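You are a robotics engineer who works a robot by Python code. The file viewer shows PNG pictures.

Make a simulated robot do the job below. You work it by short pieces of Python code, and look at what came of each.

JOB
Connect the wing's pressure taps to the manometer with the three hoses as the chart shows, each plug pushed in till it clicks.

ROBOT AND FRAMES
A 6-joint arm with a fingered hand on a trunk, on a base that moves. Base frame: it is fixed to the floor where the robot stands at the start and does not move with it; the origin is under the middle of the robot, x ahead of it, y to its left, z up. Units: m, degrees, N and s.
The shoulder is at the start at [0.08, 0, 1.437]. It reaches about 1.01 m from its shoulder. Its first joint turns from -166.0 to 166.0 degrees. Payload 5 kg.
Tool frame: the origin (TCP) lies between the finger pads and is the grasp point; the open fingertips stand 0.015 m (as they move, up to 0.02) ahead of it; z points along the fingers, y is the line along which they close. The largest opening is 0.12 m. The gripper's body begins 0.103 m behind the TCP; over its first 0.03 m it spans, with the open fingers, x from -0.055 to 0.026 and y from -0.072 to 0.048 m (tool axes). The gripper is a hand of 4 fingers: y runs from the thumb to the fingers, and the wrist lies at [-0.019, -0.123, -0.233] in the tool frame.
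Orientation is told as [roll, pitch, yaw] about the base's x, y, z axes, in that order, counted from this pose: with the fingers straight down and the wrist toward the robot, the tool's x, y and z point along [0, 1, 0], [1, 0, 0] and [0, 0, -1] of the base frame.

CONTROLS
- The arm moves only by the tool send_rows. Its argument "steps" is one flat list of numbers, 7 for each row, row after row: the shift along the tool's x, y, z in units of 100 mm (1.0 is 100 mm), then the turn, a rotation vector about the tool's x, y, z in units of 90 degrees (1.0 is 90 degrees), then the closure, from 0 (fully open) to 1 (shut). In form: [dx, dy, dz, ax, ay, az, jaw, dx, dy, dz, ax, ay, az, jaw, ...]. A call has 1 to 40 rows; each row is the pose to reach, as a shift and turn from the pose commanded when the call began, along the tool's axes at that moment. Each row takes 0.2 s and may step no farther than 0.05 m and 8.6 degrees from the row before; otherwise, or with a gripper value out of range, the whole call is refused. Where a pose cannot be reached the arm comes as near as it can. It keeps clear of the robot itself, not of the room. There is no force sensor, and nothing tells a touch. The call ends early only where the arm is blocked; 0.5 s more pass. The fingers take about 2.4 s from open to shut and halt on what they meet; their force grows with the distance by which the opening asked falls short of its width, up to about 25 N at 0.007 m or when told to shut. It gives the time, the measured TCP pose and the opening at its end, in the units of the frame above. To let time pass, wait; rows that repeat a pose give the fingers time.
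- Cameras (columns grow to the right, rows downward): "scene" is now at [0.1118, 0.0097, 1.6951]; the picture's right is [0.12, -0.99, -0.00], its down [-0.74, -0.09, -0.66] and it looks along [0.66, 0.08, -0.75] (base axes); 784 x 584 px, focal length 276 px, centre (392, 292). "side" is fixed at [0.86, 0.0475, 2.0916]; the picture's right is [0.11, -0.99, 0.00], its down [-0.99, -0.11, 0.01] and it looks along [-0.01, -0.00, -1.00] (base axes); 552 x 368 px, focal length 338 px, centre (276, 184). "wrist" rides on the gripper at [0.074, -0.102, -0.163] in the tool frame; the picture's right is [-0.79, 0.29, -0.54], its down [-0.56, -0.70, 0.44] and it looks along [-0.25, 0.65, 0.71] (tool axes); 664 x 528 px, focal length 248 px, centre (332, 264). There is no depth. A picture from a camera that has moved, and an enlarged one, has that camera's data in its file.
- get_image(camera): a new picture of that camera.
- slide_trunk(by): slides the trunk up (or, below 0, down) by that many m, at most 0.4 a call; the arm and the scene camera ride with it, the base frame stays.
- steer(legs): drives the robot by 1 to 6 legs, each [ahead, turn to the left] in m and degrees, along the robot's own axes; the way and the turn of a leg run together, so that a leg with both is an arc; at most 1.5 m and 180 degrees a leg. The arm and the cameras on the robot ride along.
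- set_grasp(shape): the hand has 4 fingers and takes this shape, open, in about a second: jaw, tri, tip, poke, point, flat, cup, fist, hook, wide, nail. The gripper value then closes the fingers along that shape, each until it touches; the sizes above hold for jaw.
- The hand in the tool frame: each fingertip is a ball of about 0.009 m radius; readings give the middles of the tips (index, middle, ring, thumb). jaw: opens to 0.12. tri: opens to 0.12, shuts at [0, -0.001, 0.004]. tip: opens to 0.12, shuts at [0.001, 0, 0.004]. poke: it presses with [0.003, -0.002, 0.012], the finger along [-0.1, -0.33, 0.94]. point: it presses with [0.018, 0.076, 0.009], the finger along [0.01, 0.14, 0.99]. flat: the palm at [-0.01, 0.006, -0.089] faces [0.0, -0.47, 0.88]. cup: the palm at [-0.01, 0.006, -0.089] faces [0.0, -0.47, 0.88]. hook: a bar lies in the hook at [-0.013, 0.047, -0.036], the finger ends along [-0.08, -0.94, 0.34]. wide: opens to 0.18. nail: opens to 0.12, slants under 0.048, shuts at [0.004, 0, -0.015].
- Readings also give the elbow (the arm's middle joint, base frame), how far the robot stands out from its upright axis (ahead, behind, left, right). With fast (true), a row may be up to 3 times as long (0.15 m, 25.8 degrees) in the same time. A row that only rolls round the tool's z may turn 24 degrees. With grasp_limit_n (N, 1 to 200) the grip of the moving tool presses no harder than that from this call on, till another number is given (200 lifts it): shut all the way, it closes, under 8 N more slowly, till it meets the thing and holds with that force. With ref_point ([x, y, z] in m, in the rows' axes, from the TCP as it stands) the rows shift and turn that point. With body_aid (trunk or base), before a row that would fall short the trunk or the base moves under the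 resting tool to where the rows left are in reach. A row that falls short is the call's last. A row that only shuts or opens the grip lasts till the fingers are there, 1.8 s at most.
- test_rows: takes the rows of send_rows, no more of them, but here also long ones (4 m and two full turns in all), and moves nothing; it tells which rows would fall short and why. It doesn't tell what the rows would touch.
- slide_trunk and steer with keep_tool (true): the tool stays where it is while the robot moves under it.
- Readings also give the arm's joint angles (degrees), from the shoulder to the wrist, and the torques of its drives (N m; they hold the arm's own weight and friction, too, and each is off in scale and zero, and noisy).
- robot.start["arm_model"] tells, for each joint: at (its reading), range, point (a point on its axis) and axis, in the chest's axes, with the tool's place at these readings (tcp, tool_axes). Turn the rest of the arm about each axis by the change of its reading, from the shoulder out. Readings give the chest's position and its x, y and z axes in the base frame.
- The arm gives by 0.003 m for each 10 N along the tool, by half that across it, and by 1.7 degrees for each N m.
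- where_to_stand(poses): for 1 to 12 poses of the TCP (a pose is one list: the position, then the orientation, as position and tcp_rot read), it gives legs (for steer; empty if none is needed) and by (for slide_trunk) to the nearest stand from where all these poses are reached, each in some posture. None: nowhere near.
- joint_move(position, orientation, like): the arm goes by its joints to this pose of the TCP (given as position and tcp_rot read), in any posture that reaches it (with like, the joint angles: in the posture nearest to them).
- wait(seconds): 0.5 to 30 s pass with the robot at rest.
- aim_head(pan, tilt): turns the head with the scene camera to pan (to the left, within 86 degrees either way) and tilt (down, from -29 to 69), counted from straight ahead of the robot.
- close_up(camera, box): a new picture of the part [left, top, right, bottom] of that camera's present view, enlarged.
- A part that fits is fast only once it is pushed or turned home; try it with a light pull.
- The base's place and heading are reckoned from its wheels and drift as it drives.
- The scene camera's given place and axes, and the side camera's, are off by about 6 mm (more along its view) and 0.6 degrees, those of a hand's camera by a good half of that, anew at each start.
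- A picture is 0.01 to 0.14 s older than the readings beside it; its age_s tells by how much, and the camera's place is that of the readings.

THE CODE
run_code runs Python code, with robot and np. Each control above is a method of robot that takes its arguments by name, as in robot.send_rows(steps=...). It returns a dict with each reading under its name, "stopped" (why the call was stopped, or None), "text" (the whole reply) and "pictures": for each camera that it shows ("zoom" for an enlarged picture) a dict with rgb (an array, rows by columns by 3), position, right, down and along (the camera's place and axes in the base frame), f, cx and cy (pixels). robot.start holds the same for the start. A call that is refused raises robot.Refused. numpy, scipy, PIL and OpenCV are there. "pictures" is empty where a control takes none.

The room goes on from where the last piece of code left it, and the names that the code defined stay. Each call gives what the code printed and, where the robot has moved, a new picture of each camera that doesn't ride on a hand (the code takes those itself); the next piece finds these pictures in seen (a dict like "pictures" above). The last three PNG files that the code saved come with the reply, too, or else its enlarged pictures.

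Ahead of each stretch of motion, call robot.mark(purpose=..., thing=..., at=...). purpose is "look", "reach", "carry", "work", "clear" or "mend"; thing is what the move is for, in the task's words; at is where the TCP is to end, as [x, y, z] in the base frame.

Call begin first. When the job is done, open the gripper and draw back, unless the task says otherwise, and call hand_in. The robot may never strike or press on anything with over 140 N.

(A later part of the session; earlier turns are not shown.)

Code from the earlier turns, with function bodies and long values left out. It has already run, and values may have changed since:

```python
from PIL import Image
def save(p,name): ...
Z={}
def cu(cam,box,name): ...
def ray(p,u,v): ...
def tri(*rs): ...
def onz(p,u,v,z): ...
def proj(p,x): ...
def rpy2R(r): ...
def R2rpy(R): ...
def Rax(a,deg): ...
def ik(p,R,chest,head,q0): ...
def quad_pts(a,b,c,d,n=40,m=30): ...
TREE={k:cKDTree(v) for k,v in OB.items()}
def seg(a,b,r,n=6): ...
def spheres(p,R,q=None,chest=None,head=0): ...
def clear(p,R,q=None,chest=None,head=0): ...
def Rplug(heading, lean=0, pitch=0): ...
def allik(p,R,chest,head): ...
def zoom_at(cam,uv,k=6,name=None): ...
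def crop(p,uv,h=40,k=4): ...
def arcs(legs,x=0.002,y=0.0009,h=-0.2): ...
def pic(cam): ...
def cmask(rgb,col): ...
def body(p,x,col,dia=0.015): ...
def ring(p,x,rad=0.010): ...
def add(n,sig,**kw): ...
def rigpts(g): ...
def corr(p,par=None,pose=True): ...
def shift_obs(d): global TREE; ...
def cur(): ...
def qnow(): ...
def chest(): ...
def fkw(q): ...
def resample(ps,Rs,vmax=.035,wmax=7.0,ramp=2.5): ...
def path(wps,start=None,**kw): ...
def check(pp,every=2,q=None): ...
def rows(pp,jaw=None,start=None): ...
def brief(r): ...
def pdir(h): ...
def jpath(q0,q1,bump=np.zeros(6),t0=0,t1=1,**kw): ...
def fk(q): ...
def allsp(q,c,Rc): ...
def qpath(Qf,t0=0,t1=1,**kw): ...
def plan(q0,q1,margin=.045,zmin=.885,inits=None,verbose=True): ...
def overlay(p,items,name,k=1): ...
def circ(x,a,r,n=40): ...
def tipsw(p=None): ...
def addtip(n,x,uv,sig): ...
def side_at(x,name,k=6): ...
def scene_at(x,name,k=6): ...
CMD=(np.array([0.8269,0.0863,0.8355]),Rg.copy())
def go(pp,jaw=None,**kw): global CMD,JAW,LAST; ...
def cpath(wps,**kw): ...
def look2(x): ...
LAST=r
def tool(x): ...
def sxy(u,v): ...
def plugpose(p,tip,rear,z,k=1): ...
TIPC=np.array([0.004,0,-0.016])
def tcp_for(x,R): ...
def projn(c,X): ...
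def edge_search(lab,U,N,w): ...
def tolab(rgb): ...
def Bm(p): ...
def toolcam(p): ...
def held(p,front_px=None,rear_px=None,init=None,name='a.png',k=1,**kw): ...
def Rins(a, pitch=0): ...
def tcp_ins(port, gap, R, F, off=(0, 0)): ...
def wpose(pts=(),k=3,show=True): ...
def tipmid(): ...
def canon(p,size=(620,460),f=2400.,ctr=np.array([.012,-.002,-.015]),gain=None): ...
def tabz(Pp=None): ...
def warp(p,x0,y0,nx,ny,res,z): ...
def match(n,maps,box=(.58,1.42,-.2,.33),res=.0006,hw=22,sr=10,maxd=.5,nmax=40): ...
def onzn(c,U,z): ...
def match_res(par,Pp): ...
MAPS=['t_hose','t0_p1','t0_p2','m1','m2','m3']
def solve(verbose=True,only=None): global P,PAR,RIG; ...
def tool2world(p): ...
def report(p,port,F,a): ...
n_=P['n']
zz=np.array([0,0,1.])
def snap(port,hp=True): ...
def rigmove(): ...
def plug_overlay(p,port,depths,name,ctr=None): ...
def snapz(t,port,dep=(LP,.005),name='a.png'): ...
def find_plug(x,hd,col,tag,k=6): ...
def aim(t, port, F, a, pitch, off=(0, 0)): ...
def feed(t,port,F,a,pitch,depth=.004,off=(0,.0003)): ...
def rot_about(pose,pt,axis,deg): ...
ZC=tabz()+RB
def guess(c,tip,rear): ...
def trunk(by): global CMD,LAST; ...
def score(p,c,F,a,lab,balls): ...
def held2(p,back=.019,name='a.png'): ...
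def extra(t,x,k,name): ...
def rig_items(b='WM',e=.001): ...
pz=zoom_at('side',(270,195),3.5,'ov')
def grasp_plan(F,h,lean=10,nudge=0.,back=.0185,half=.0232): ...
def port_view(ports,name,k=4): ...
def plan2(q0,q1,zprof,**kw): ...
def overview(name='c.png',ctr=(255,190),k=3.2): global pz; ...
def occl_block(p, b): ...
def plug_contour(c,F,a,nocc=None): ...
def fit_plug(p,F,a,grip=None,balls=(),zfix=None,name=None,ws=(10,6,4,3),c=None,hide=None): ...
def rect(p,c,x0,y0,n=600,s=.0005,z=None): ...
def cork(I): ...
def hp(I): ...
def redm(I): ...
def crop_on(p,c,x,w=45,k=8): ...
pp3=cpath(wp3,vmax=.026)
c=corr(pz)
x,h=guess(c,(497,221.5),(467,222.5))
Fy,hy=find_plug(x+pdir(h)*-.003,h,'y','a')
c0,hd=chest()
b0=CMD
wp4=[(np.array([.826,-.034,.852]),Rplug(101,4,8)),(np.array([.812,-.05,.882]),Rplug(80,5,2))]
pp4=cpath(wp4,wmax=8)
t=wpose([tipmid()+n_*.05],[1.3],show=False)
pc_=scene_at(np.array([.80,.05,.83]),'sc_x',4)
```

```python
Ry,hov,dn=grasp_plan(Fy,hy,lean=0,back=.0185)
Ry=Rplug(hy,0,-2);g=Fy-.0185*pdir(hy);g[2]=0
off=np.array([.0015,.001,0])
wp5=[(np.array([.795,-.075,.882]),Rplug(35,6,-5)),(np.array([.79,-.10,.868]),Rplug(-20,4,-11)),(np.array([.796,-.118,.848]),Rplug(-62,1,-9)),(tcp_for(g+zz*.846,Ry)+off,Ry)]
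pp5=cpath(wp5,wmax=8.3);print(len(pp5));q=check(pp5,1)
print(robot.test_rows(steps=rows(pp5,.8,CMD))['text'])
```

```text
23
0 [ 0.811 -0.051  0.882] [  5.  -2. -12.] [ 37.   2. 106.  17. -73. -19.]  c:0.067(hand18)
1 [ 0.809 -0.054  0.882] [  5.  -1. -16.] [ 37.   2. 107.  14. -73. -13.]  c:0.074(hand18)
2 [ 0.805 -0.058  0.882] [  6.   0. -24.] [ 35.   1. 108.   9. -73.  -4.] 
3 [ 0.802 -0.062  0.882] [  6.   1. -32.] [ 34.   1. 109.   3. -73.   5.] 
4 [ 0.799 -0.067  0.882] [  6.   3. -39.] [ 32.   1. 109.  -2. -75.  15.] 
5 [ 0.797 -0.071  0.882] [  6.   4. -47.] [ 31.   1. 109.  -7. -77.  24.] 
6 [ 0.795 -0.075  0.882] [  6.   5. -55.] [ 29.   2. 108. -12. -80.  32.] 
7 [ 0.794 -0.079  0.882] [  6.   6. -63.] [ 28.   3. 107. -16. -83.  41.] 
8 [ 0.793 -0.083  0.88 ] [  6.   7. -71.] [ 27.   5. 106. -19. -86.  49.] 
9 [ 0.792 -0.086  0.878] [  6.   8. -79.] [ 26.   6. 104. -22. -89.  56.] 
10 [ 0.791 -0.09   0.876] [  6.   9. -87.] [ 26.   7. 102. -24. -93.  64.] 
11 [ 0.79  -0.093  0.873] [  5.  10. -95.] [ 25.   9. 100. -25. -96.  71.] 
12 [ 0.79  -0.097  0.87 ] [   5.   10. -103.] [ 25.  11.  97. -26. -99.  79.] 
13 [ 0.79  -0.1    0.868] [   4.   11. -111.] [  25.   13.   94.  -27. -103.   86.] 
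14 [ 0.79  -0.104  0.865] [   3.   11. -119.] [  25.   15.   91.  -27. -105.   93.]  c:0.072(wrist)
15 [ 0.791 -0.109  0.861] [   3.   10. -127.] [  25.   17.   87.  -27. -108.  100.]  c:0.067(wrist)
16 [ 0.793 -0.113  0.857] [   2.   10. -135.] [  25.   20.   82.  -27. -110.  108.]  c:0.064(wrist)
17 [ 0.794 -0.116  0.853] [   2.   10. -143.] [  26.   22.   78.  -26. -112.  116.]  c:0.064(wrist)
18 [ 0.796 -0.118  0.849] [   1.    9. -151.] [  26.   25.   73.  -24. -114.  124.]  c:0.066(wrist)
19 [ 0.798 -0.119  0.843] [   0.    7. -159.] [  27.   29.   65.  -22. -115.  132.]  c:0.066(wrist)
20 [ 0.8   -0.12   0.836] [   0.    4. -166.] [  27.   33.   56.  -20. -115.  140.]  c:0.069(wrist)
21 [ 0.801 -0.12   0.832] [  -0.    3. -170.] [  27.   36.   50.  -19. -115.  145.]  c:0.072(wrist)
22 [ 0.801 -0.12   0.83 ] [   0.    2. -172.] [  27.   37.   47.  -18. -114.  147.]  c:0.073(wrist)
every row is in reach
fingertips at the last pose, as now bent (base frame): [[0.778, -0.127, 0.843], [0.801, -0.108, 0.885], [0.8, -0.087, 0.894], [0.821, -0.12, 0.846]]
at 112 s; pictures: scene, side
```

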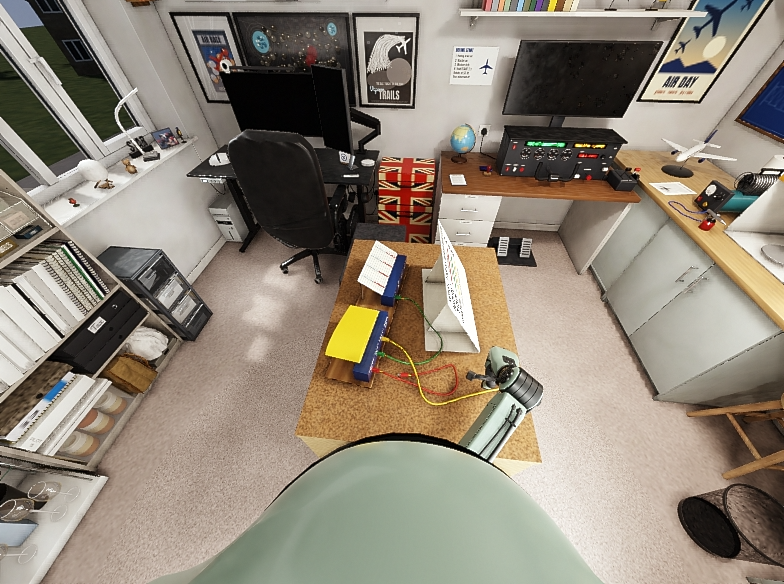

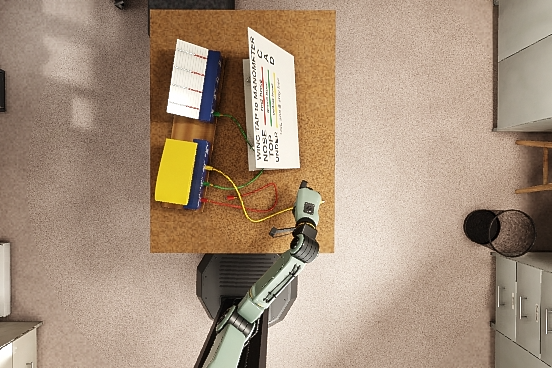

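```python
Ry=Rplug(hy,4,-2)
wp5=[(np.array([.795,-.075,.88]),Rplug(35,6,-5)),(np.array([.79,-.10,.864]),Rplug(-20,5,-11)),(np.array([.796,-.117,.843]),Rplug(-62,4,-9)),(tcp_for(g+zz*.844,Ry)+off,Ry)]
pp5=cpath(wp5,wmax=8.3);q=check(pp5[-7:],1,q=ik(*pp5[-8],*chest(),np.radians([25,17,87,-27,-108,100]) if abs(qnow()).max()<4 else np.array([25,17,87,-27,-108,100.]))[0])
tx=robot.test_rows(steps=rows(pp5,.8,CMD))['text'];print(tx)
if 'every row is in reach' in tx:
    robot.mark(purpose='reach',thing='second plug of the yellow hose',at=[float(x) for x in tcp_for(g+zz*.828,Ry)])
    r=go(pp5,jaw=.8)
    t=wpose([g+zz*ZC+pdir(hy)*.008],[4],show=False)
    match(t,MAPS);solve(only=['pose_'+t])
    p=Z[t+'_0'];pos,R=tool2world(p);print('tool-cmd',(pos-CMD[0])*1e3)
    F,a,rms,n=fit_plug(p,Fy,pdir(hy),zfix=ZC,ws=(10,5,3),name='a.png');print(F,np.degrees(np.arctan2(a[1],a[0])),rms,n)
    m=pos+R@(p['tips'][0]+p['tips'][3])/2;print('tipmid',m,'behind front',(F-m)@a,'lateral',(m-F)@np.cross(zz,a))
```

```text
0 [ 0.793 -0.111  0.852] [   4.   10. -135.] [  25.   19.   83.  -27. -109.  110.]  c:0.058(wrist)
1 [ 0.794 -0.114  0.848] [   4.    9. -143.] [  25.   21.   79.  -27. -111.  118.]  c:0.055(wrist)
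2 [ 0.796 -0.117  0.844] [   4.    9. -151.] [  25.   23.   74.  -25. -112.  126.]  c:0.055(wrist)
3 [ 0.798 -0.119  0.838] [   4.    7. -159.] [  25.   27.   67.  -24. -113.  134.]  c:0.052(wrist)
4 [ 0.8   -0.12   0.833] [   4.    4. -166.] [  26.   31.   58.  -23. -114.  142.]  c:0.053(wrist)
5 [ 0.801 -0.121  0.829] [   4.    3. -170.] [  26.   34.   52.  -21. -114.  147.]  c:0.056(wrist)
6 [ 0.801 -0.121  0.828] [   4.    2. -172.] [  26.   35.   49.  -21. -113.  149.]  c:0.058(wrist)
every row is in reach
fingertips at the last pose, as now bent (base frame): [[0.778, -0.127, 0.841], [0.8, -0.105, 0.882], [0.8, -0.084, 0.889], [0.821, -0.12, 0.844]]
t 117.4 stopped None pos [0.8004, -0.1221, 0.8253] rot [3.8, 1.7, -171.8] gap 0.0246 tips [0.0037, 0.0213, -0.0147] [0.0039, -0.0225, -0.0175] 
 q [26.0, 35.3, 0.0, 49.1, -20.8, -113.3, 149.1] tq [1.95, 25.99, -1.16, 5.16, -0.68, -1.69, 0.5] chest [0.2674, 0.1343, 1.4435]
 meas-cmd mm [-1.1 -1.2 -2.5] deg [ 0.16  0.33 -0.01]
w53
w53 52 ncc 0.94 mean [-0.46  0.36] sd [0.15 0.15]
tool-cmd [-1.8249  0.2208 -1.8672]
[ 0.8029 -0.143   0.8283] -80.98576226155102 0.6685133388470087 71
tipmid [ 0.8001 -0.1233  0.8422] behind front 0.019945278738985835 lateral 0.0003439138227170384
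at 117 s; pictures: scene, side, a.png
```

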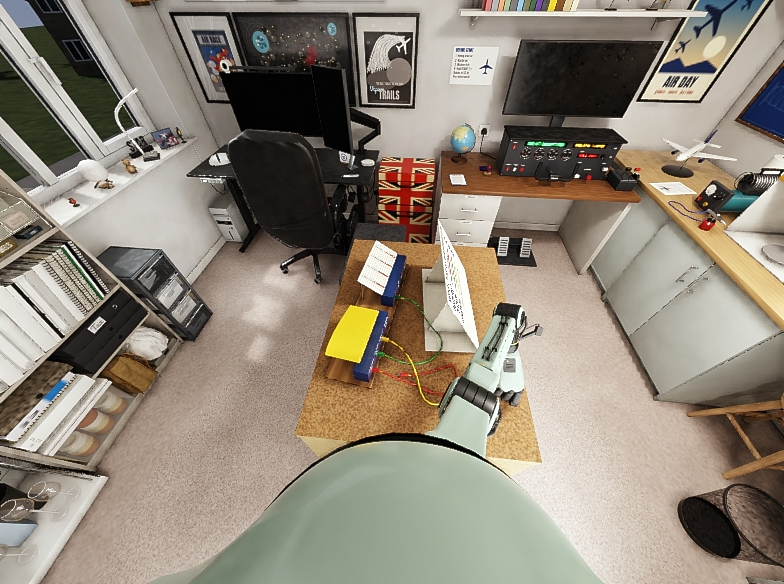

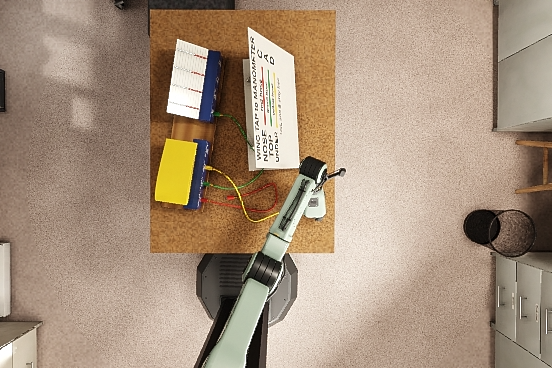

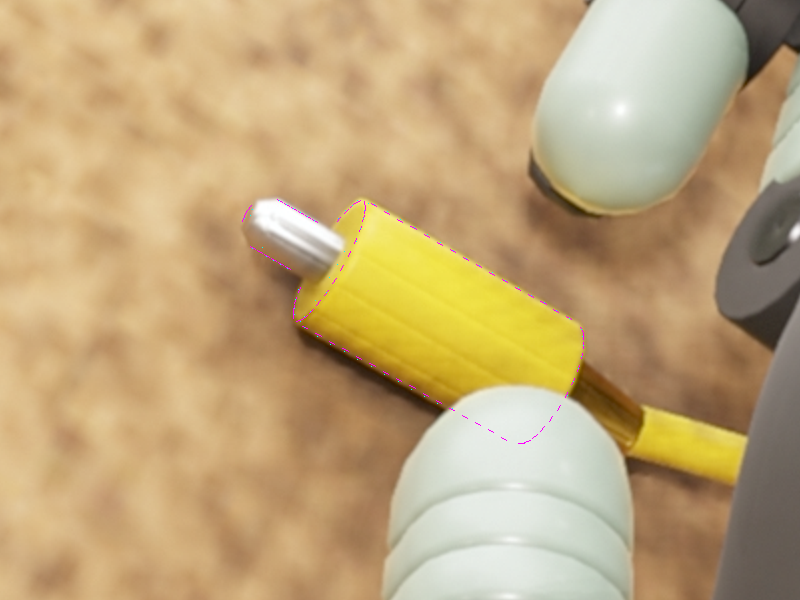

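```python
Rg=Rplug(-81.3,4,0);tipc=CMD[0]+CMD[1]@TIPC;tg=tipc+pdir(hy)*.0014;tg[2]=.8293
pp=[(tcp_for(tipc*.45+tg*.55,Rg),Rplug(-81.5,4,-1)),(tcp_for(tg+zz*.002,Rg),Rg),(tcp_for(tg,Rg),Rg)]
check(pp,1)
robot.mark(purpose='reach',thing='second plug of the yellow hose',at=[float(x) for x in pp[-1][0]])
r=go(pp+[pp[-1]],jaw=[.8,.8,.8,1],grasp_limit_n=6)
b0=CMD;pp=[(b0[0]+zz*.004,Rg),(b0[0]+zz*.012,Rplug(-80.5,4,-1))]
robot.mark(purpose='carry',thing='yellow plug to D',at=[float(x) for x in P['D']-n_*.045])
r=go(pp,jaw=1)
t=wpose([tipmid()+pdir(hy)*.01],[6],show=False)
Fh,ah=held2(Z[t+'_0'],.019)
```

```text
0 [ 0.801 -0.122  0.82 ] [   4.    1. -171.] [  26.   36.   45.  -21. -112.  150.]  c:0.052(wrist)
1 [ 0.801 -0.122  0.815] [   4.    0. -171.] [  26.   38.   42.  -21. -110.  150.]  c:0.049(wrist)
2 [ 0.801 -0.122  0.813] [   4.    0. -171.] [  26.   38.   41.  -21. -110.  151.]  c:0.048(wrist)
t 118.9 stopped None pos [0.7986, -0.1242, 0.8134] rot [4.1, -0.1, -171.2] gap 0.0169 tips [0.0053, 0.0156, -0.015] [0.0031, -0.0172, -0.0171] 
 q [25.7, 37.9, 0.0, 41.3, -21.4, -109.9, 150.5] tq [1.18, 25.28, -1.05, 3.44, -0.32, -0.86, 0.47] chest [0.2668, 0.1346, 1.4435]
 meas-cmd mm [-2.5 -1.8  0.3] deg [-0.11  0.08  0.1 ]
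t 119.8 stopped None pos [0.7999, -0.1232, 0.8231] rot [4.0, 1.1, -170.2] gap 0.0105 tips [0.0049, 0.012, -0.0159] [0.0036, -0.0159, -0.0169] 
 q [25.8, 35.7, 0.0, 47.5, -21.8, -112.4, 148.1] tq [1.66, 27.24, -0.34, 4.8, -0.79, -1.42, 0.58] chest [0.2669, 0.1356, 1.4436]
 meas-cmd mm [-1.2 -0.8 -2. ] deg [ 0.02 -0.1   0.3 ]
w54
scores [np.float64(2.76), np.float64(2.75), np.float64(2.74), np.float64(2.74), np.float64(2.74), np.float64(2.73), np.float64(2.73), np.float64(2.73)]
F [ 0.022  -0.0028 -0.0151] axis [ 0.9944 -0.0808  0.0688] lean 4.0 yaw -4.6 rms 0.56 51 mid [ 0.0043 -0.001  -0.0164] grip behind front 0.0178 off [ 0.      0.0004 -0.0001]
at 120 s; pictures: scene, side, a.png
```

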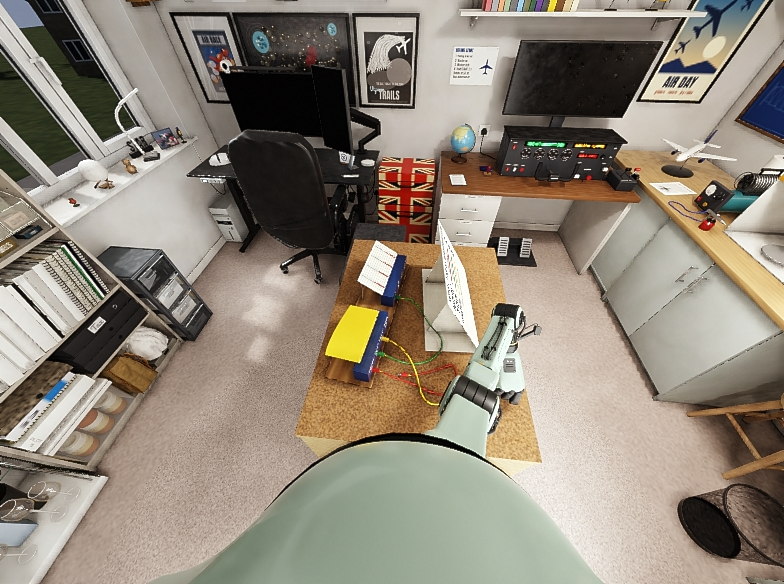

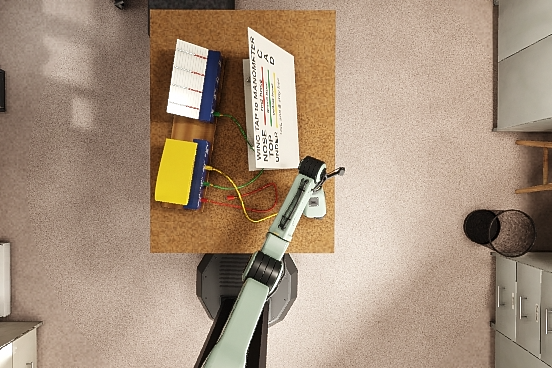

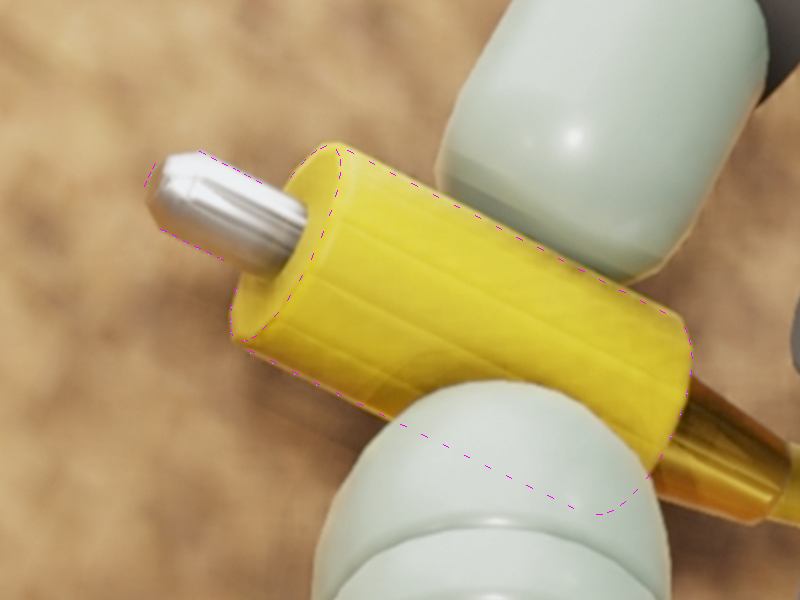

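```python
c0,hd=chest()
for cz in (1.17,1.21,1.25,1.29):
  for pitch in (12,16,20,24):
    R=Rins(ah,pitch);R2=Rax(zz,-4)@R;p=tcp_ins('D',-.016,R2,Fh);cc=np.array([c0[0],c0[1],cz])
    sol=[s for s in allik(p,R2,cc,hd) if s[4]<0]
    if sol:
        p1=tcp_ins('D',-.0092,R2,Fh);q1=ik(p1,R2,cc,hd,sol[0])[0];cl=clear(p1,R2,q1,cc,hd);print(cz,pitch,sol[0].round(0),{k[0:4]:v for k,v in cl.items() if v[0]<.06})
    else: print(cz,pitch,'-')
```

```text
1.17 12 -
1.17 16 -
1.17 20 [ -5.  70.  19. -23. -35.  34.] {'char': (0.047, 'hand28'), 'man': (0.035, 'hand44'), 'bloc': (-0.003, 'hand7')}
1.17 24 [ -5.  64.  29. -24. -36.  34.] {'char': (0.045, 'hand28'), 'man': (0.025, 'hand44'), 'bloc': (-0.003, 'hand7')}
1.21 12 -
1.21 16 -
1.21 20 -
1.21 24 -
1.25 12 -
1.25 16 -
1.25 20 -
1.25 24 -
1.29 12 -
1.29 16 -
1.29 20 -
1.29 24 -
at 120 s; pictures: none, as the robot has not moved
```

```python
for cz in (1.05,1.09,1.13,1.16,1.19):
  for pitch in (12,16,20,24):
    R=Rins(ah,pitch);R2=Rax(zz,-4)@R;p=tcp_ins('D',-.016,R2,Fh);cc=np.array([c0[0],c0[1],cz])
    q0,e=ik(p,R2,cc,hd,np.array([-5,64,29,-24,-36,34.]))
    if e<1e-3:
        p1=tcp_ins('D',-.0092,R2,Fh);q1=ik(p1,R2,cc,hd,q0)[0];cl=clear(p1,R2,q1,cc,hd);print(cz,pitch,q0.round(0),{k[0:4]:v for k,v in cl.items() if v[0]<.09})
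    else: print(cz,pitch,'-',round(e,4))
print(R2rpy(Rins(ah,20)))
print({k:(t_.data.min(0).round(3),t_.data.max(0).round(3)) for k,t_ in TREE.items()})
```

```text
1.05 12 - 0.0048
1.05 16 [ -4.  77.  25. -16. -52.  26.] {'char': (0.048, 'hand32'), 'wing': (0.072, 'upper'), 'man': (0.038, 'hand7'), 'bloc': (-0.003, 'hand6')}
1.05 20 [ -5.  72.  36. -17. -52.  25.] {'char': (0.047, 'hand28'), 'wing': (0.058, 'fore'), 'man': (0.035, 'hand44'), 'bloc': (-0.003, 'hand7')}
1.05 24 [ -5.  68.  42. -18. -51.  26.] {'char': (0.045, 'hand28'), 'wing': (0.046, 'fore'), 'man': (0.025, 'hand44'), 'bloc': (-0.003, 'hand7')}
1.09 12 - 0.0059
1.09 16 [ -4.  75.  22. -17. -47.  27.] {'char': (0.048, 'hand32'), 'wing': (0.083, 'fore'), 'man': (0.038, 'hand7'), 'bloc': (-0.003, 'hand6')}
1.09 20 [ -5.  69.  33. -18. -48.  27.] {'char': (0.047, 'hand28'), 'wing': (0.065, 'fore'), 'man': (0.035, 'hand44'), 'bloc': (-0.003, 'hand7')}
1.09 24 [ -5.  65.  40. -19. -47.  27.] {'char': (0.045, 'hand28'), 'wing': (0.052, 'fore'), 'man': (0.025, 'hand44'), 'bloc': (-0.003, 'hand7')}
1.13 12 - 0.0085
1.13 16 [ -4.  77.  12. -20. -39.  31.] {'char': (0.048, 'hand32'), 'man': (0.038, 'hand7'), 'bloc': (-0.003, 'hand6')}
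1.13 20 [ -5.  68.  29. -19. -43.  29.] {'char': (0.047, 'hand28'), 'wing': (0.072, 'fore'), 'man': (0.035, 'hand44'), 'bloc': (-0.003, 'hand7')}
1.13 24 [ -5.  64.  36. -21. -42.  30.] {'char': (0.045, 'hand28'), 'wing': (0.058, 'fore'), 'man': (0.025, 'hand44'), 'bloc': (-0.003, 'hand7')}
1.16 12 - 0.0117
1.16 16 - 0.0042
1.16 20 [ -5.  69.  23. -22. -38.  32.] {'char': (0.047, 'hand28'), 'wing': (0.079, 'fore'), 'man': (0.035, 'hand44'), 'bloc': (-0.003, 'hand7')}
1.16 24 [ -5.  64.  31. -23. -37.  33.] {'char': (0.045, 'hand28'), 'wing': (0.063, 'fore'), 'man': (0.025, 'hand44'), 'bloc': (-0.003, 'hand7')}
1.19 12 - 0.0159
1.19 16 - 0.0089
1.19 20 - 0.0024
1.19 24 [ -5.  65.  24. -27. -32.  38.] {'char': (0.045, 'hand28'), 'wing': (0.07, 'fore'), 'man': (0.025, 'hand44'), 'bloc': (-0.003, 'hand7')}
[  5.6275 -19.7721  -7.0304]
{'chart': (array([ 0.893, -0.044,  0.821]), array([1.331, 0.19 , 1.088])), 'wing': (array([0.744, 0.33 , 0.916]), array([0.965, 0.448, 0.931])), 'man': (array([1.048, 0.33 , 0.901]), array([1.298, 0.434, 0.958])), 'blocks': (array([0.729, 0.288, 0.893]), array([1.294, 0.358, 0.896]))}
at 120 s; pictures: none, as the robot has not moved
```

```python
print(robot.start['text'][:2500]);print(LAST['text'][:1500])
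R=Rax(zz,-4)@Rins(ah,20);p=tcp_ins('D',-.016,R,Fh)
print(robot.where_to_stand(poses=[[float(x) for x in np.r_[p,R2rpy(R)]]])['text'])
```

```text
t: 0.0
position: [0.4783, -0.3566, 1.1148]
tcp_rot: [0.0, 0.1, 0.0]
finger_gap: 0.1194
shape: jaw
fingertips: [[0.0073, 0.0683, 0.0038], [-0.0147, 0.0693, 0.0049], [-0.0366, 0.0688, 0.0003], [-0.0001, -0.069, 0.0015]]
joint angles: [53.8, 28.8, 0.0, 114.2, 32.4, -115.1, -32.5]
joint torques: [1.85, 23.78, -0.54, 4.45, 0.81, 1.59, 0.6]
elbow: [0.2141, -0.1854, 1.0995]
trunk travel left (down, up): [-0.717, 0.123]
robot x, y, heading: [0.002, 0.0009, -0.2]
stands out: [0.569, 0.296, 0.338, 0.431]
chest position: [-0.0004, -0.0002, 1.4371]
chest axes: [[1.0, 0.0, -0.0001], [0.0, 1.0, 0.0001], [0.0001, -0.0001, 1.0]]
head pan, tilt: [7.0, 48.5]
t: 119.8
position: [0.7999, -0.1232, 0.8231]
tcp_rot: [4.0, 1.1, -170.2]
finger_gap: 0.0105
shape: nail
fingertips: [[0.0049, 0.012, -0.0159], [-0.0112, -0.0034, -0.0623], [-0.0336, -0.0083, -0.071], [0.0036, -0.0159, -0.0169]]
joint angles: [25.8, 35.7, 0.0, 47.5, -21.8, -112.4, 148.1]
joint torques: [1.66, 27.24, -0.34, 4.8, -0.79, -1.42, 0.58]
elbow: [0.5986, 0.0497, 1.135]
joints allow a turn about the tool's z of: [20.0, -310.0]
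trunk travel left (down, up): [-0.722, 0.118]
robot x, y, heading: [0.2683, 0.1364, 5.2]
stands out: [0.687, 0.296, 0.338, 0.375]
chest position: [0.2669, 0.1356, 1.4436]
chest axes: [[0.9958, 0.0917, 0.0004], [-0.0917, 0.9958, 0.0], [-0.0004, 0.0, 1.0]]
head pan, tilt: [7.0, 48.5]
legs: None
by: None
at 120 s; pictures: scene, side
```

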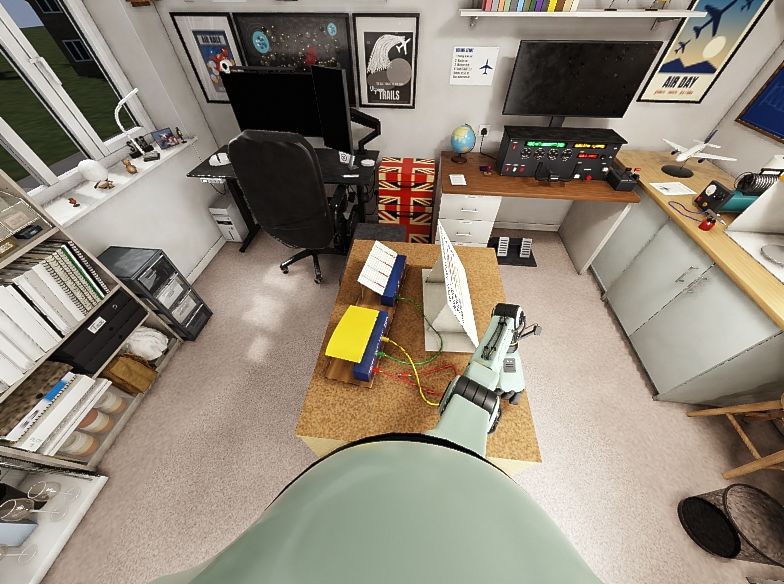

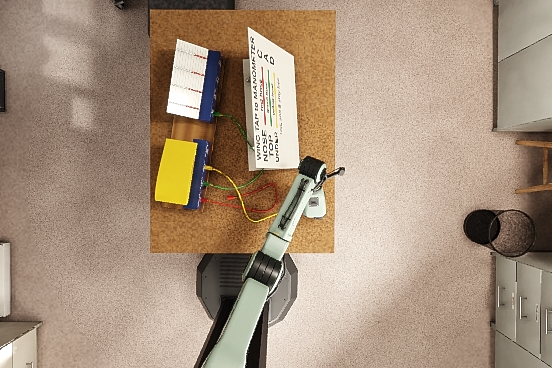

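```python
for pitch in (20,24):
    R=Rax(zz,-4)@Rins(ah,pitch);p=tcp_ins('D',-.016,R,Fh)
    pp=[(np.array([.81,-.065,.868]),Rplug(-20,7,-15)),(np.array([.82,.13,.875]),Rplug(60,8,-4)),(np.array([1.0,.225,.88]),Rplug(82,3,12)),(p,R)]
    print(pitch,p,robot.test_rows(steps=rows(pp,1,CMD))['text'])
```

```text
20 [1.2683 0.2735 0.8461] would fall short: row 4 (row 4: the arm is stretched; short by 0.106 m and 4.0 degrees; the last pose is in reach with the trunk moved by -0.25 m; with body_aid the robot looks for a place from which the rows are in reach)
fingertips at the last pose, as now bent (base frame): [[1.272, 0.276, 0.865], [1.238, 0.261, 0.902], [1.228, 0.24, 0.906], [1.245, 0.279, 0.856]]
24 [1.2693 0.2733 0.8466] would fall short: row 4 (row 4: the arm is stretched; short by 0.104 m and 7.0 degrees; the last pose is in reach with the trunk moved by -0.25 m; with body_aid the robot looks for a place from which the rows are in reach)
fingertips at the last pose, as now bent (base frame): [[1.272, 0.276, 0.866], [1.235, 0.261, 0.901], [1.225, 0.24, 0.904], [1.246, 0.279, 0.855]]
at 120 s; pictures: scene, side
```

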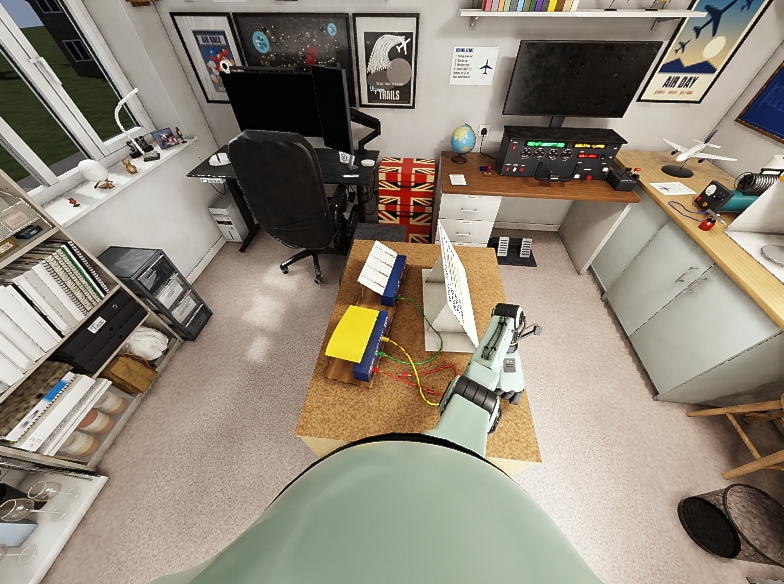

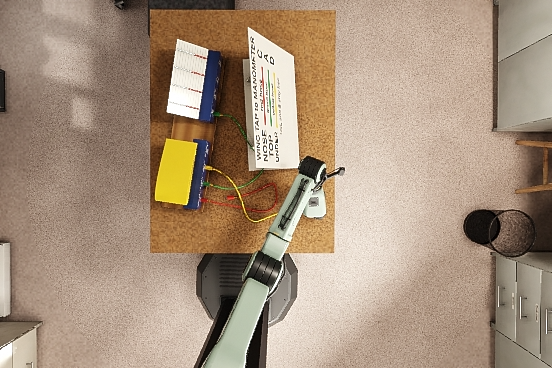

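```python
def tabclear(p,R,q,cc,hd):
    sp=[s for s in spheres(np.array(p),R,q,cc,hd) if s[2] in('fore','upper')]
    return min(np.hypot(max(0,.585-s[0][0]),max(0,s[0][2]-.8215))-s[1] for s in sp)
for x,z,pitch in ((1.06,.90,14),(1.12,.90,18),(1.16,.90,20),(1.19,.90,22),(1.22,.88,22),(1.26,.86,20),(1.16,.98,20),(1.2,1.0,22)):
  s=''
  for cz in (1.44,1.38,1.32,1.26,1.20,1.14):
    R=Rplug(85,5,pitch);p=np.array([x,.235,z]);cc=np.array([c0[0],c0[1],cz])
    q0,e=ik(p,R,cc,hd,np.array([-5,50,50,-20,-46,28.]))
    if e<1e-3:
        cl=clear(p,R,q0,cc,hd);s+=' | %.2f J4 %3.0f J6 %3.0f tab %.2f w %.2f'%(cz,q0[2],q0[4],tabclear(p,R,q0,cc,hd),cl['wing'][0])
    else: s+=' | %.2f -'%cz
  print(x,z,s)
```

```text
1.06 0.9  | 1.44 J4  75 J6 -48 tab 0.19 w 0.08 | 1.38 J4  83 J6 -57 tab 0.14 w 0.08 | 1.32 J4  90 J6 -66 tab 0.08 w 0.08 | 1.26 J4  95 J6 -74 tab 0.04 w 0.08 | 1.20 J4  98 J6 -82 tab -0.00 w 0.08 | 1.14 J4 100 J6 -90 tab -0.04 w 0.08
1.12 0.9  | 1.44 J4  59 J6 -36 tab 0.20 w 0.10 | 1.38 J4  70 J6 -46 tab 0.16 w 0.10 | 1.32 J4  77 J6 -55 tab 0.11 w 0.10 | 1.26 J4  83 J6 -64 tab 0.06 w 0.10 | 1.20 J4  87 J6 -71 tab 0.02 w 0.09 | 1.14 J4  89 J6 -78 tab -0.02 w 0.09
1.16 0.9  | 1.44 J4  45 J6 -28 tab 0.19 w 0.10 | 1.38 J4  58 J6 -39 tab 0.19 w 0.10 | 1.32 J4  67 J6 -48 tab 0.13 w 0.10 | 1.26 J4  73 J6 -57 tab 0.08 w 0.10 | 1.20 J4  77 J6 -64 tab 0.04 w 0.09 | 1.14 J4  80 J6 -71 tab 0.00 w 0.09
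1.19 0.9  | 1.44 J4  27 J6 -17 tab 0.19 w 0.11 | 1.38 J4  47 J6 -31 tab 0.19 w 0.11 | 1.32 J4  58 J6 -42 tab 0.15 w 0.11 | 1.26 J4  65 J6 -50 tab 0.10 w 0.11 | 1.20 J4  70 J6 -58 tab 0.06 w 0.10 | 1.14 J4  73 J6 -65 tab 0.02 w 0.09
1.22 0.88  | 1.44 - | 1.38 J4  12 J6 -12 tab 0.17 w 0.10 | 1.32 J4  41 J6 -32 tab 0.17 w 0.11 | 1.26 J4  52 J6 -42 tab 0.13 w 0.11 | 1.20 J4  58 J6 -50 tab 0.08 w 0.10 | 1.14 J4  62 J6 -57 tab 0.04 w 0.09
1.26 0.86  | 1.44 - | 1.38 - | 1.32 - | 1.26 - | 1.20 J4  33 J6 -38 tab 0.15 w 0.12 | 1.14 J4  41 J6 -47 tab 0.10 w 0.10
1.16 0.98  | 1.44 J4  61 J6 -42 tab 0.25 w 0.17 | 1.38 J4  69 J6 -51 tab 0.20 w 0.17 | 1.32 J4  75 J6 -59 tab 0.15 w 0.14 | 1.26 J4  78 J6 -67 tab 0.11 w 0.12 | 1.20 J4  80 J6 -73 tab 0.07 w 0.10 | 1.14 J4  81 J6 -79 tab 0.05 w 0.09
1.2 1.0  | 1.44 J4  51 J6 -36 tab 0.28 w 0.20 | 1.38 J4  59 J6 -46 tab 0.23 w 0.19 | 1.32 J4  65 J6 -54 tab 0.18 w 0.15 | 1.26 J4  69 J6 -61 tab 0.14 w 0.13 | 1.20 J4  71 J6 -67 tab 0.11 w 0.10 | 1.14 J4  71 J6 -72 tab 0.08 w 0.09
at 120 s; pictures: none, as the robot has not moved
```

```python
wp6=[(np.array([.797,-.117,.84]),Rplug(-62,4,-9)),(np.array([.79,-.093,.864]),Rplug(-20,5,-12)),(np.array([.785,-.025,.888]),Rplug(25,8,-8)),(np.array([.80,.09,.91]),Rplug(58,6,-2)),(np.array([.865,.195,.92]),Rplug(74,4,5)),(np.array([.98,.232,.925]),Rplug(82,3,12)),(np.array([1.10,.24,.928]),Rplug(84,3,18)),(np.array([1.21,.243,.93]),Rplug(85,4,22))]
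pp6=cpath(wp6,wmax=8,vmax=.04);print(len(pp6));q=check(pp6,2)
print(robot.test_rows(steps=rows(pp6,1,CMD))['text'])
cc=np.array([c0[0],c0[1],1.16]);q1,e=ik(*pp6[-1],cc,hd,q);print(q1,e,tabclear(*pp6[-1],q1,cc,hd),clear(*pp6[-1],q1,cc,hd))
```

```text
33
0 [ 0.801 -0.122  0.826] [   4.    2. -169.] [  26.   35.   50.  -22. -113.  147.]  c:0.053(wrist)
2 [ 0.798 -0.119  0.835] [   4.    6. -158.] [  25.   27.   66.  -24. -113.  134.]  c:0.05(wrist)
4 [ 0.795 -0.114  0.845] [   4.   10. -143.] [  25.   21.   78.  -26. -110.  118.]  c:0.054(wrist)
6 [ 0.793 -0.106  0.854] [   4.   11. -128.] [  25.   17.   87.  -27. -106.  103.]  c:0.062(wrist)
8 [ 0.79  -0.095  0.863] [   5.   12. -112.] [  25.   12.   94.  -26. -102.   88.]  c:0.079(wrist)
10 [ 0.788 -0.079  0.871] [  6.  11. -96.] [ 24.   8. 101. -24. -97.  74.] 
12 [ 0.786 -0.055  0.879] [  7.  10. -81.] [ 23.   4. 107. -21. -92.  61.]  c:0.072(hand44)
14 [ 0.785 -0.026  0.888] [  8.   8. -65.] [ 22.   0. 112. -17. -87.  48.] 
16 [0.788 0.02  0.898] [  8.   5. -50.] [ 18.  -3. 116. -14. -84.  38.]  c:0.079(hand18)
18 [0.798 0.078 0.908] [  6.   2. -35.] [ 12.  -4. 119. -11. -82.  29.]  c:0.048(hand18)
20 [0.824 0.147 0.916] [  5.  -2. -24.] [  2.  -3. 118. -13. -78.  28.]  c:0.054(hand32)
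22 [0.877 0.202 0.921] [  4.  -6. -15.] [ -4.   3. 111. -14. -73.  25.]  c:0.057(hand32)
24 [0.949 0.227 0.924] [  3. -10. -10.] [ -5.  10.  99. -14. -64.  22.]  c:0.067(hand33) b:0.069(hand0)
26 [1.026 0.236 0.926] [  3. -14.  -7.] [ -4.  19.  86. -13. -55.  20.]  c:0.054(wrist) w:0.079(hand3) b:0.062(hand3)
28 [1.104 0.24  0.928] [  3. -18.  -6.] [ -3.  29.  68. -14. -43.  20.]  c:0.038(wrist) b:0.055(hand0)
30 [1.179 0.243 0.93 ] [  4. -21.  -5.] [ -2.  42.  43. -17. -29.  24.]  c:0.024(wrist) b:0.051(hand0)
32 [1.21  0.243 0.93 ] [  4. -22.  -5.] [ -2.  54.  18. -28. -15.  36.]  c:0.021(wrist) b:0.05(hand0)
every row is in reach
fingertips at the last pose, as now bent (base frame): [[1.213, 0.246, 0.949], [1.179, 0.23, 0.985], [1.171, 0.208, 0.99], [1.187, 0.246, 0.939]]
[ -1.7948  54.6368  66.3769  -8.07   -62.4088  12.3884] 1.2854143256820794e-10 0.0645851307955338 {'chart': (0.016, 'wrist'), 'wing': (0.088, 'upper'), 'man': (0.082, 'hand0'), 'blocks': (0.05, 'hand0')}
at 120 s; pictures: scene, side
```

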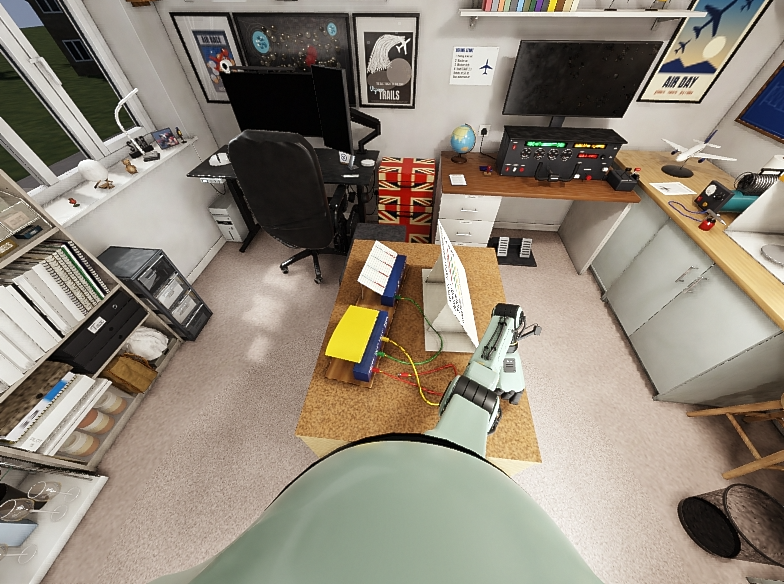

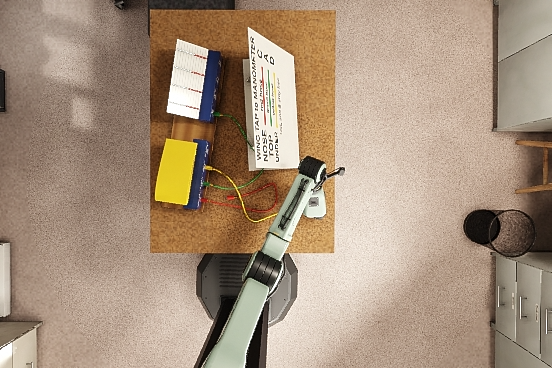

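```python
wp6[5]=(np.array([.99,.236,.925]),Rplug(81,3,12))
pp6=cpath(wp6[:6],wmax=8,vmax=.035);print(len(pp6))
robot.mark(purpose='carry',thing='yellow plug to D',at=[float(x) for x in P['D']-n_*.05-zz*.015])
r=go(pp6,jaw=1)
overview('c.png',ctr=(245,175),k=3)
t=wpose([tipmid()+n_*.01],[6],show=False)
Fh,ah=held(Z[t+'_0'],init=(Fh,ah),ws=(20,12,6,4,3))
pc_=scene_at(np.array([.86,.17,.85]),'sc_x',4);Image.fromarray(pc_['rgb']).resize((1176,876),Image.BICUBIC).save('b.png')
```

```text
28
t 125.9 stopped None pos [0.9878, 0.2351, 0.9252] rot [3.1, -11.8, -9.0] gap 0.0081 tips [0.0048, 0.0118, -0.0151] [0.0036, -0.0159, -0.0169] 
 q [-5.2, 15.0, 0.0, 92.8, -14.0, -60.9, 21.7] tq [0.98, 21.26, -0.78, 7.89, -0.38, 2.35, 0.61] chest [0.2673, 0.1355, 1.4436]
 meas-cmd mm [-2.2 -0.9  0.2] deg [0.13 0.18 0.02]
w55
F [ 0.023  -0.0031 -0.0167] axis [ 0.9958 -0.0588 -0.0705] lean -4.1 yaw -3.4 rms 0.54 51 mid [ 0.0042 -0.0011 -0.016 ] grip behind front 0.0189 off [ 0.      0.001  -0.0006]
at 126 s; pictures: scene, side, c.png, a.png, b.png
```

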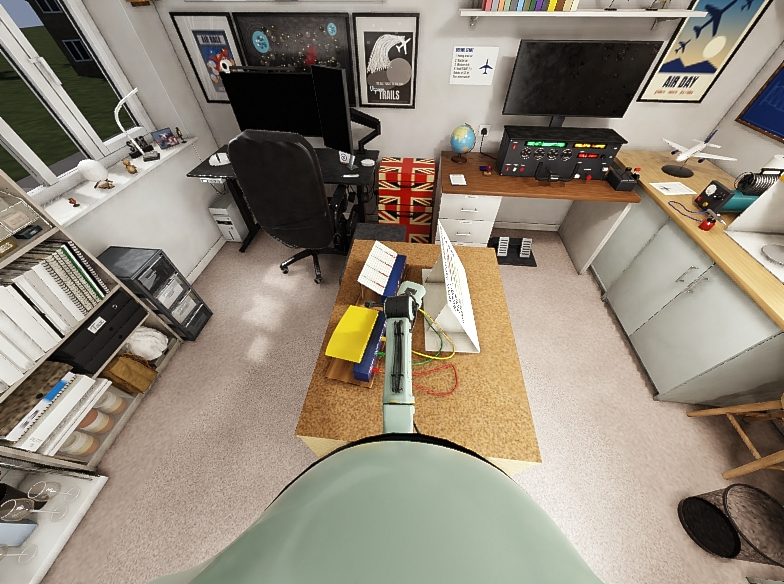

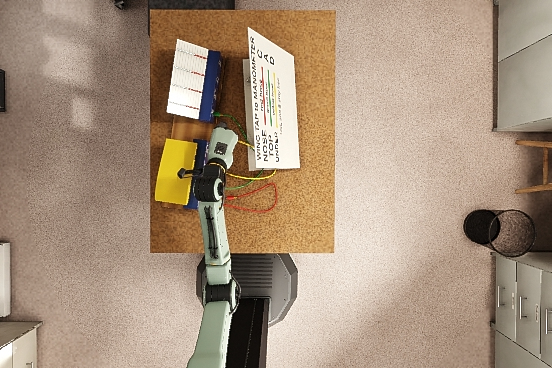

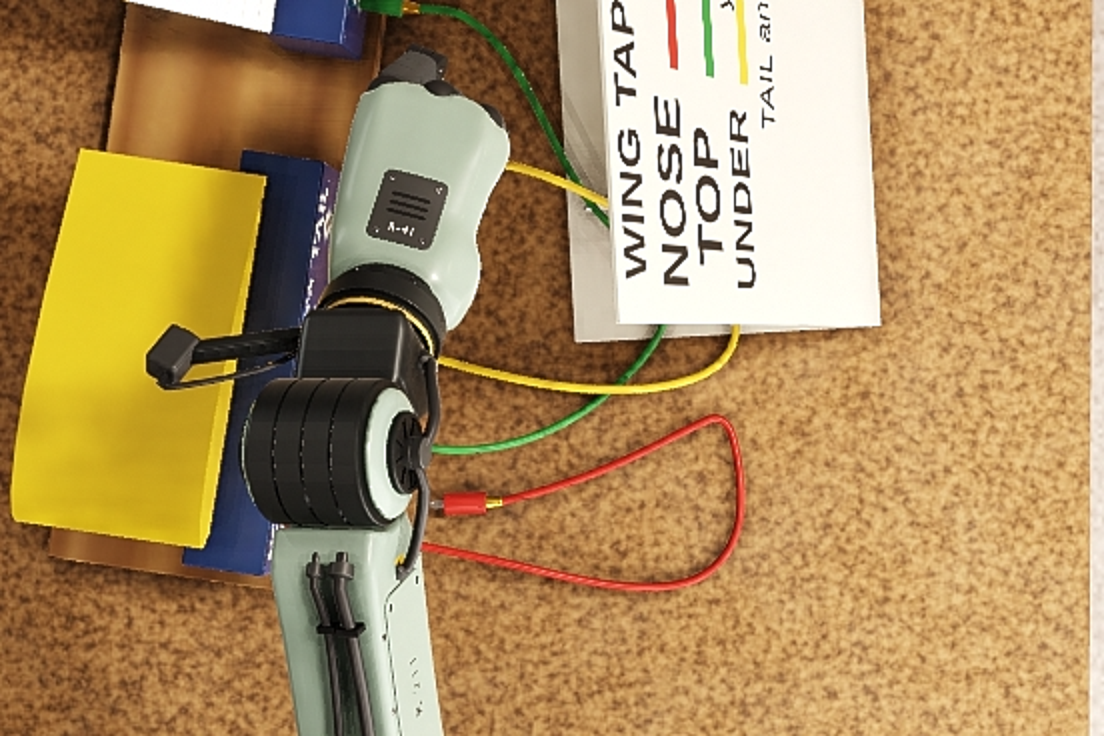

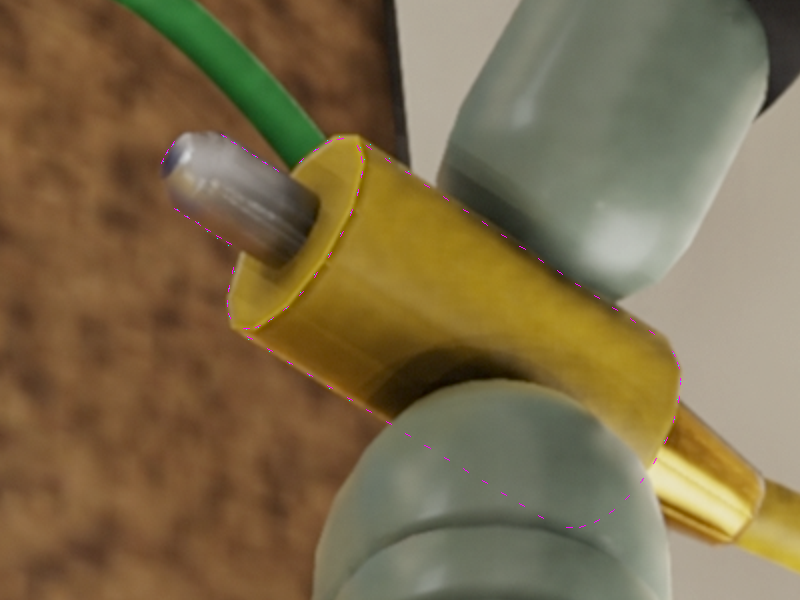

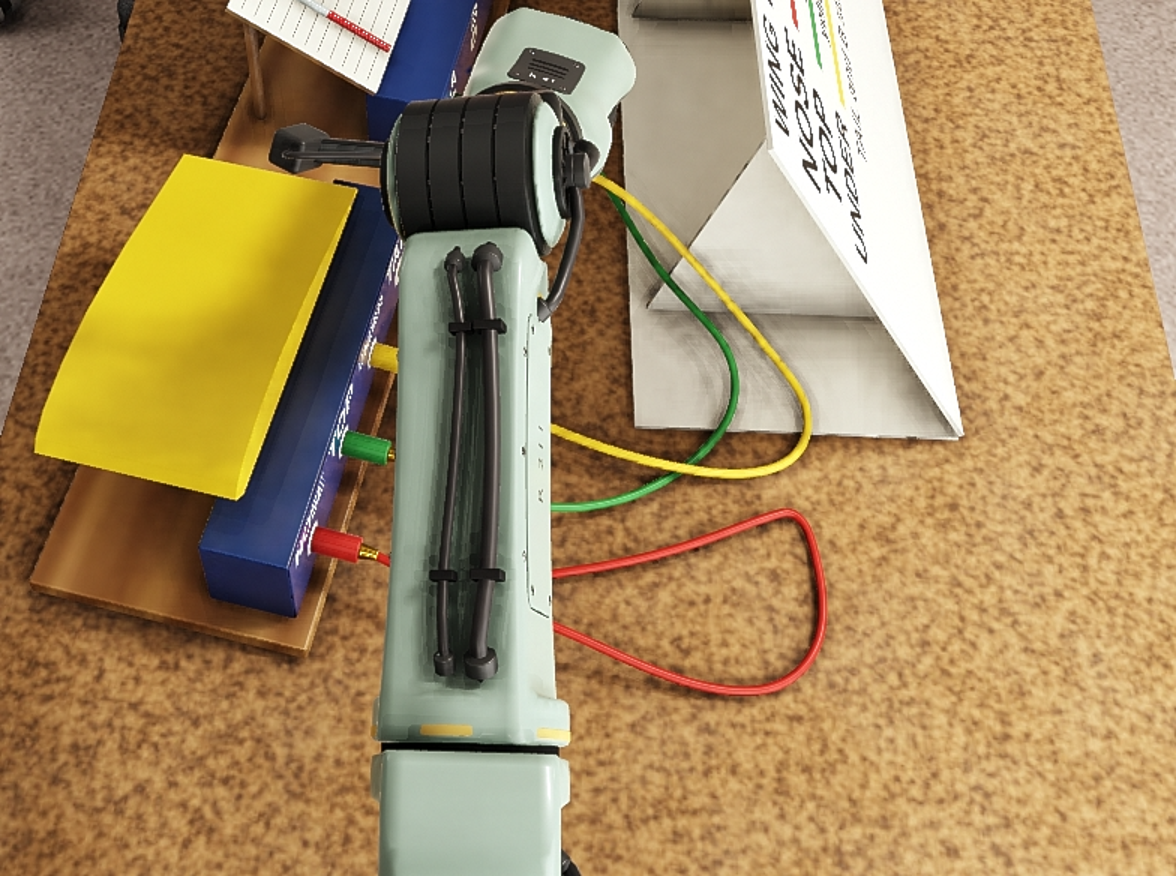

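```python
wp7=[(np.array([1.10,.245,.927]),Rplug(83,0,18)),(np.array([1.205,.247,.925]),Rplug(85,-2,22))]
pp7=cpath(wp7,wmax=8,vmax=.033);q=check(pp7,2)
cc=np.array([c0[0],c0[1],1.16]);q1,e=ik(*pp7[-1],cc,hd,q);print(q1,e,tabclear(*pp7[-1],q1,cc,hd),clear(*pp7[-1],q1,cc,hd))
for cz in (1.13,1.16):
  for pitch in (18,20,22):
    R=Rins(ah,pitch);R2=Rax(zz,-4)@R;p=tcp_ins('D',-.016,R2,Fh);cc=np.array([c0[0],c0[1],cz])
    q0,e=ik(p,R2,cc,hd,np.array([-5,64,29,-24,-36,34.]))
    p1=tcp_ins('D',-.0092,R2,Fh);q1=ik(p1,R2,cc,hd,q0)[0];cl=clear(p1,R2,q1,cc,hd);print(cz,pitch,round(e,4),q0.round(0),{k[0:4]:v for k,v in cl.items() if v[0]<.09})
tx=robot.test_rows(steps=rows(pp7,1,CMD))['text'];print(tx)
if 'every row is in reach' in tx:
    r=go(pp7,jaw=1)
    overview('c.png',ctr=(235,135),k=2.6)
```

```text
0 [0.996 0.237 0.925] [  3. -12.  -9.] [ -5.  16.  91. -14. -60.  22.]  c:0.069(hand32) w:0.077(hand3) b:0.06(hand0)
2 [1.04  0.241 0.926] [  2. -15.  -8.] [ -5.  21.  82. -17. -54.  23.]  c:0.062(wrist) w:0.076(hand3) b:0.058(hand3)
4 [1.097 0.245 0.927] [  0. -18.  -7.] [ -5.  29.  69. -20. -46.  25.]  c:0.06(wrist) b:0.05(hand0)
6 [1.155 0.246 0.926] [ -1. -20.  -6.] [ -5.  38.  51. -25. -36.  29.]  c:0.055(wrist) m:0.078(hand0) b:0.046(hand0)
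8 [1.199 0.247 0.925] [ -2. -22.  -5.] [ -4.  51.  25. -39. -23.  43.]  c:0.053(wrist) m:0.075(hand0) b:0.043(hand3)
9 [1.205 0.247 0.925] [ -2. -22.  -5.] [ -4.  57.  12. -53. -18.  58.]  c:0.058(wrist) m:0.075(hand0) b:0.042(hand3)
[ -4.2539  54.4953  66.1817 -15.6621 -63.5903  13.5562] 2.7788764031996775e-12 0.06370862334318478 {'chart': (0.045, 'wrist'), 'wing': (0.074, 'fore'), 'man': (0.075, 'hand0'), 'blocks': (0.042, 'hand3')}
1.13 18 0.0031 [ -6.  77.  12. -31. -40.  36.] {'char': (0.057, 'hand25'), 'wing': (0.083, 'fore'), 'man': (0.022, 'hand44'), 'bloc': (-0.008, 'hand6')}
1.13 20 0.0 [ -7.  74.  16. -32. -41.  36.] {'char': (0.057, 'hand25'), 'wing': (0.07, 'fore'), 'man': (0.017, 'hand44'), 'bloc': (-0.008, 'hand7')}
1.13 22 0.0 [ -7.  70.  25. -31. -43.  34.] {'char': (0.056, 'hand25'), 'wing': (0.059, 'fore'), 'man': (0.013, 'hand44'), 'bloc': (-0.009, 'hand7')}
1.16 18 0.0067 [ -6.  75.  12. -33. -37.  38.] {'char': (0.057, 'hand25'), 'wing': (0.086, 'fore'), 'man': (0.022, 'hand44'), 'bloc': (-0.008, 'hand6')}
1.16 20 0.0033 [ -6.  74.  12. -35. -36.  40.] {'char': (0.057, 'hand25'), 'wing': (0.08, 'fore'), 'man': (0.017, 'hand44'), 'bloc': (-0.008, 'hand7')}
1.16 22 0.0002 [ -7.  74.  12. -38. -35.  43.] {'char': (0.056, 'hand25'), 'wing': (0.075, 'wrist'), 'man': (0.013, 'hand44'), 'bloc': (-0.009, 'hand7')}
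every row is in reach
fingertips at the last pose, as now bent (base frame): [[1.209, 0.252, 0.943], [1.173, 0.24, 0.988], [1.166, 0.219, 0.996], [1.182, 0.252, 0.934]]
t 128.4 stopped None pos [1.2023, 0.2483, 0.924] rot [-1.9, -22.0, -4.9] gap 0.0079 tips [0.0052, 0.0104, -0.0156] [0.0044, -0.0167, -0.0172] 
 q [-4.3, 54.0, 0.0, 18.3, -45.5, -19.9, 50.1] tq [1.16, 34.17, -0.71, 7.29, -0.24, 1.53, 0.56] chest [0.2663, 0.1361, 1.4432]
 meas-cmd mm [-2.7  1.3 -1. ] deg [ 0.09 -0.01  0.14]
at 129 s; pictures: scene, side, c.png
```

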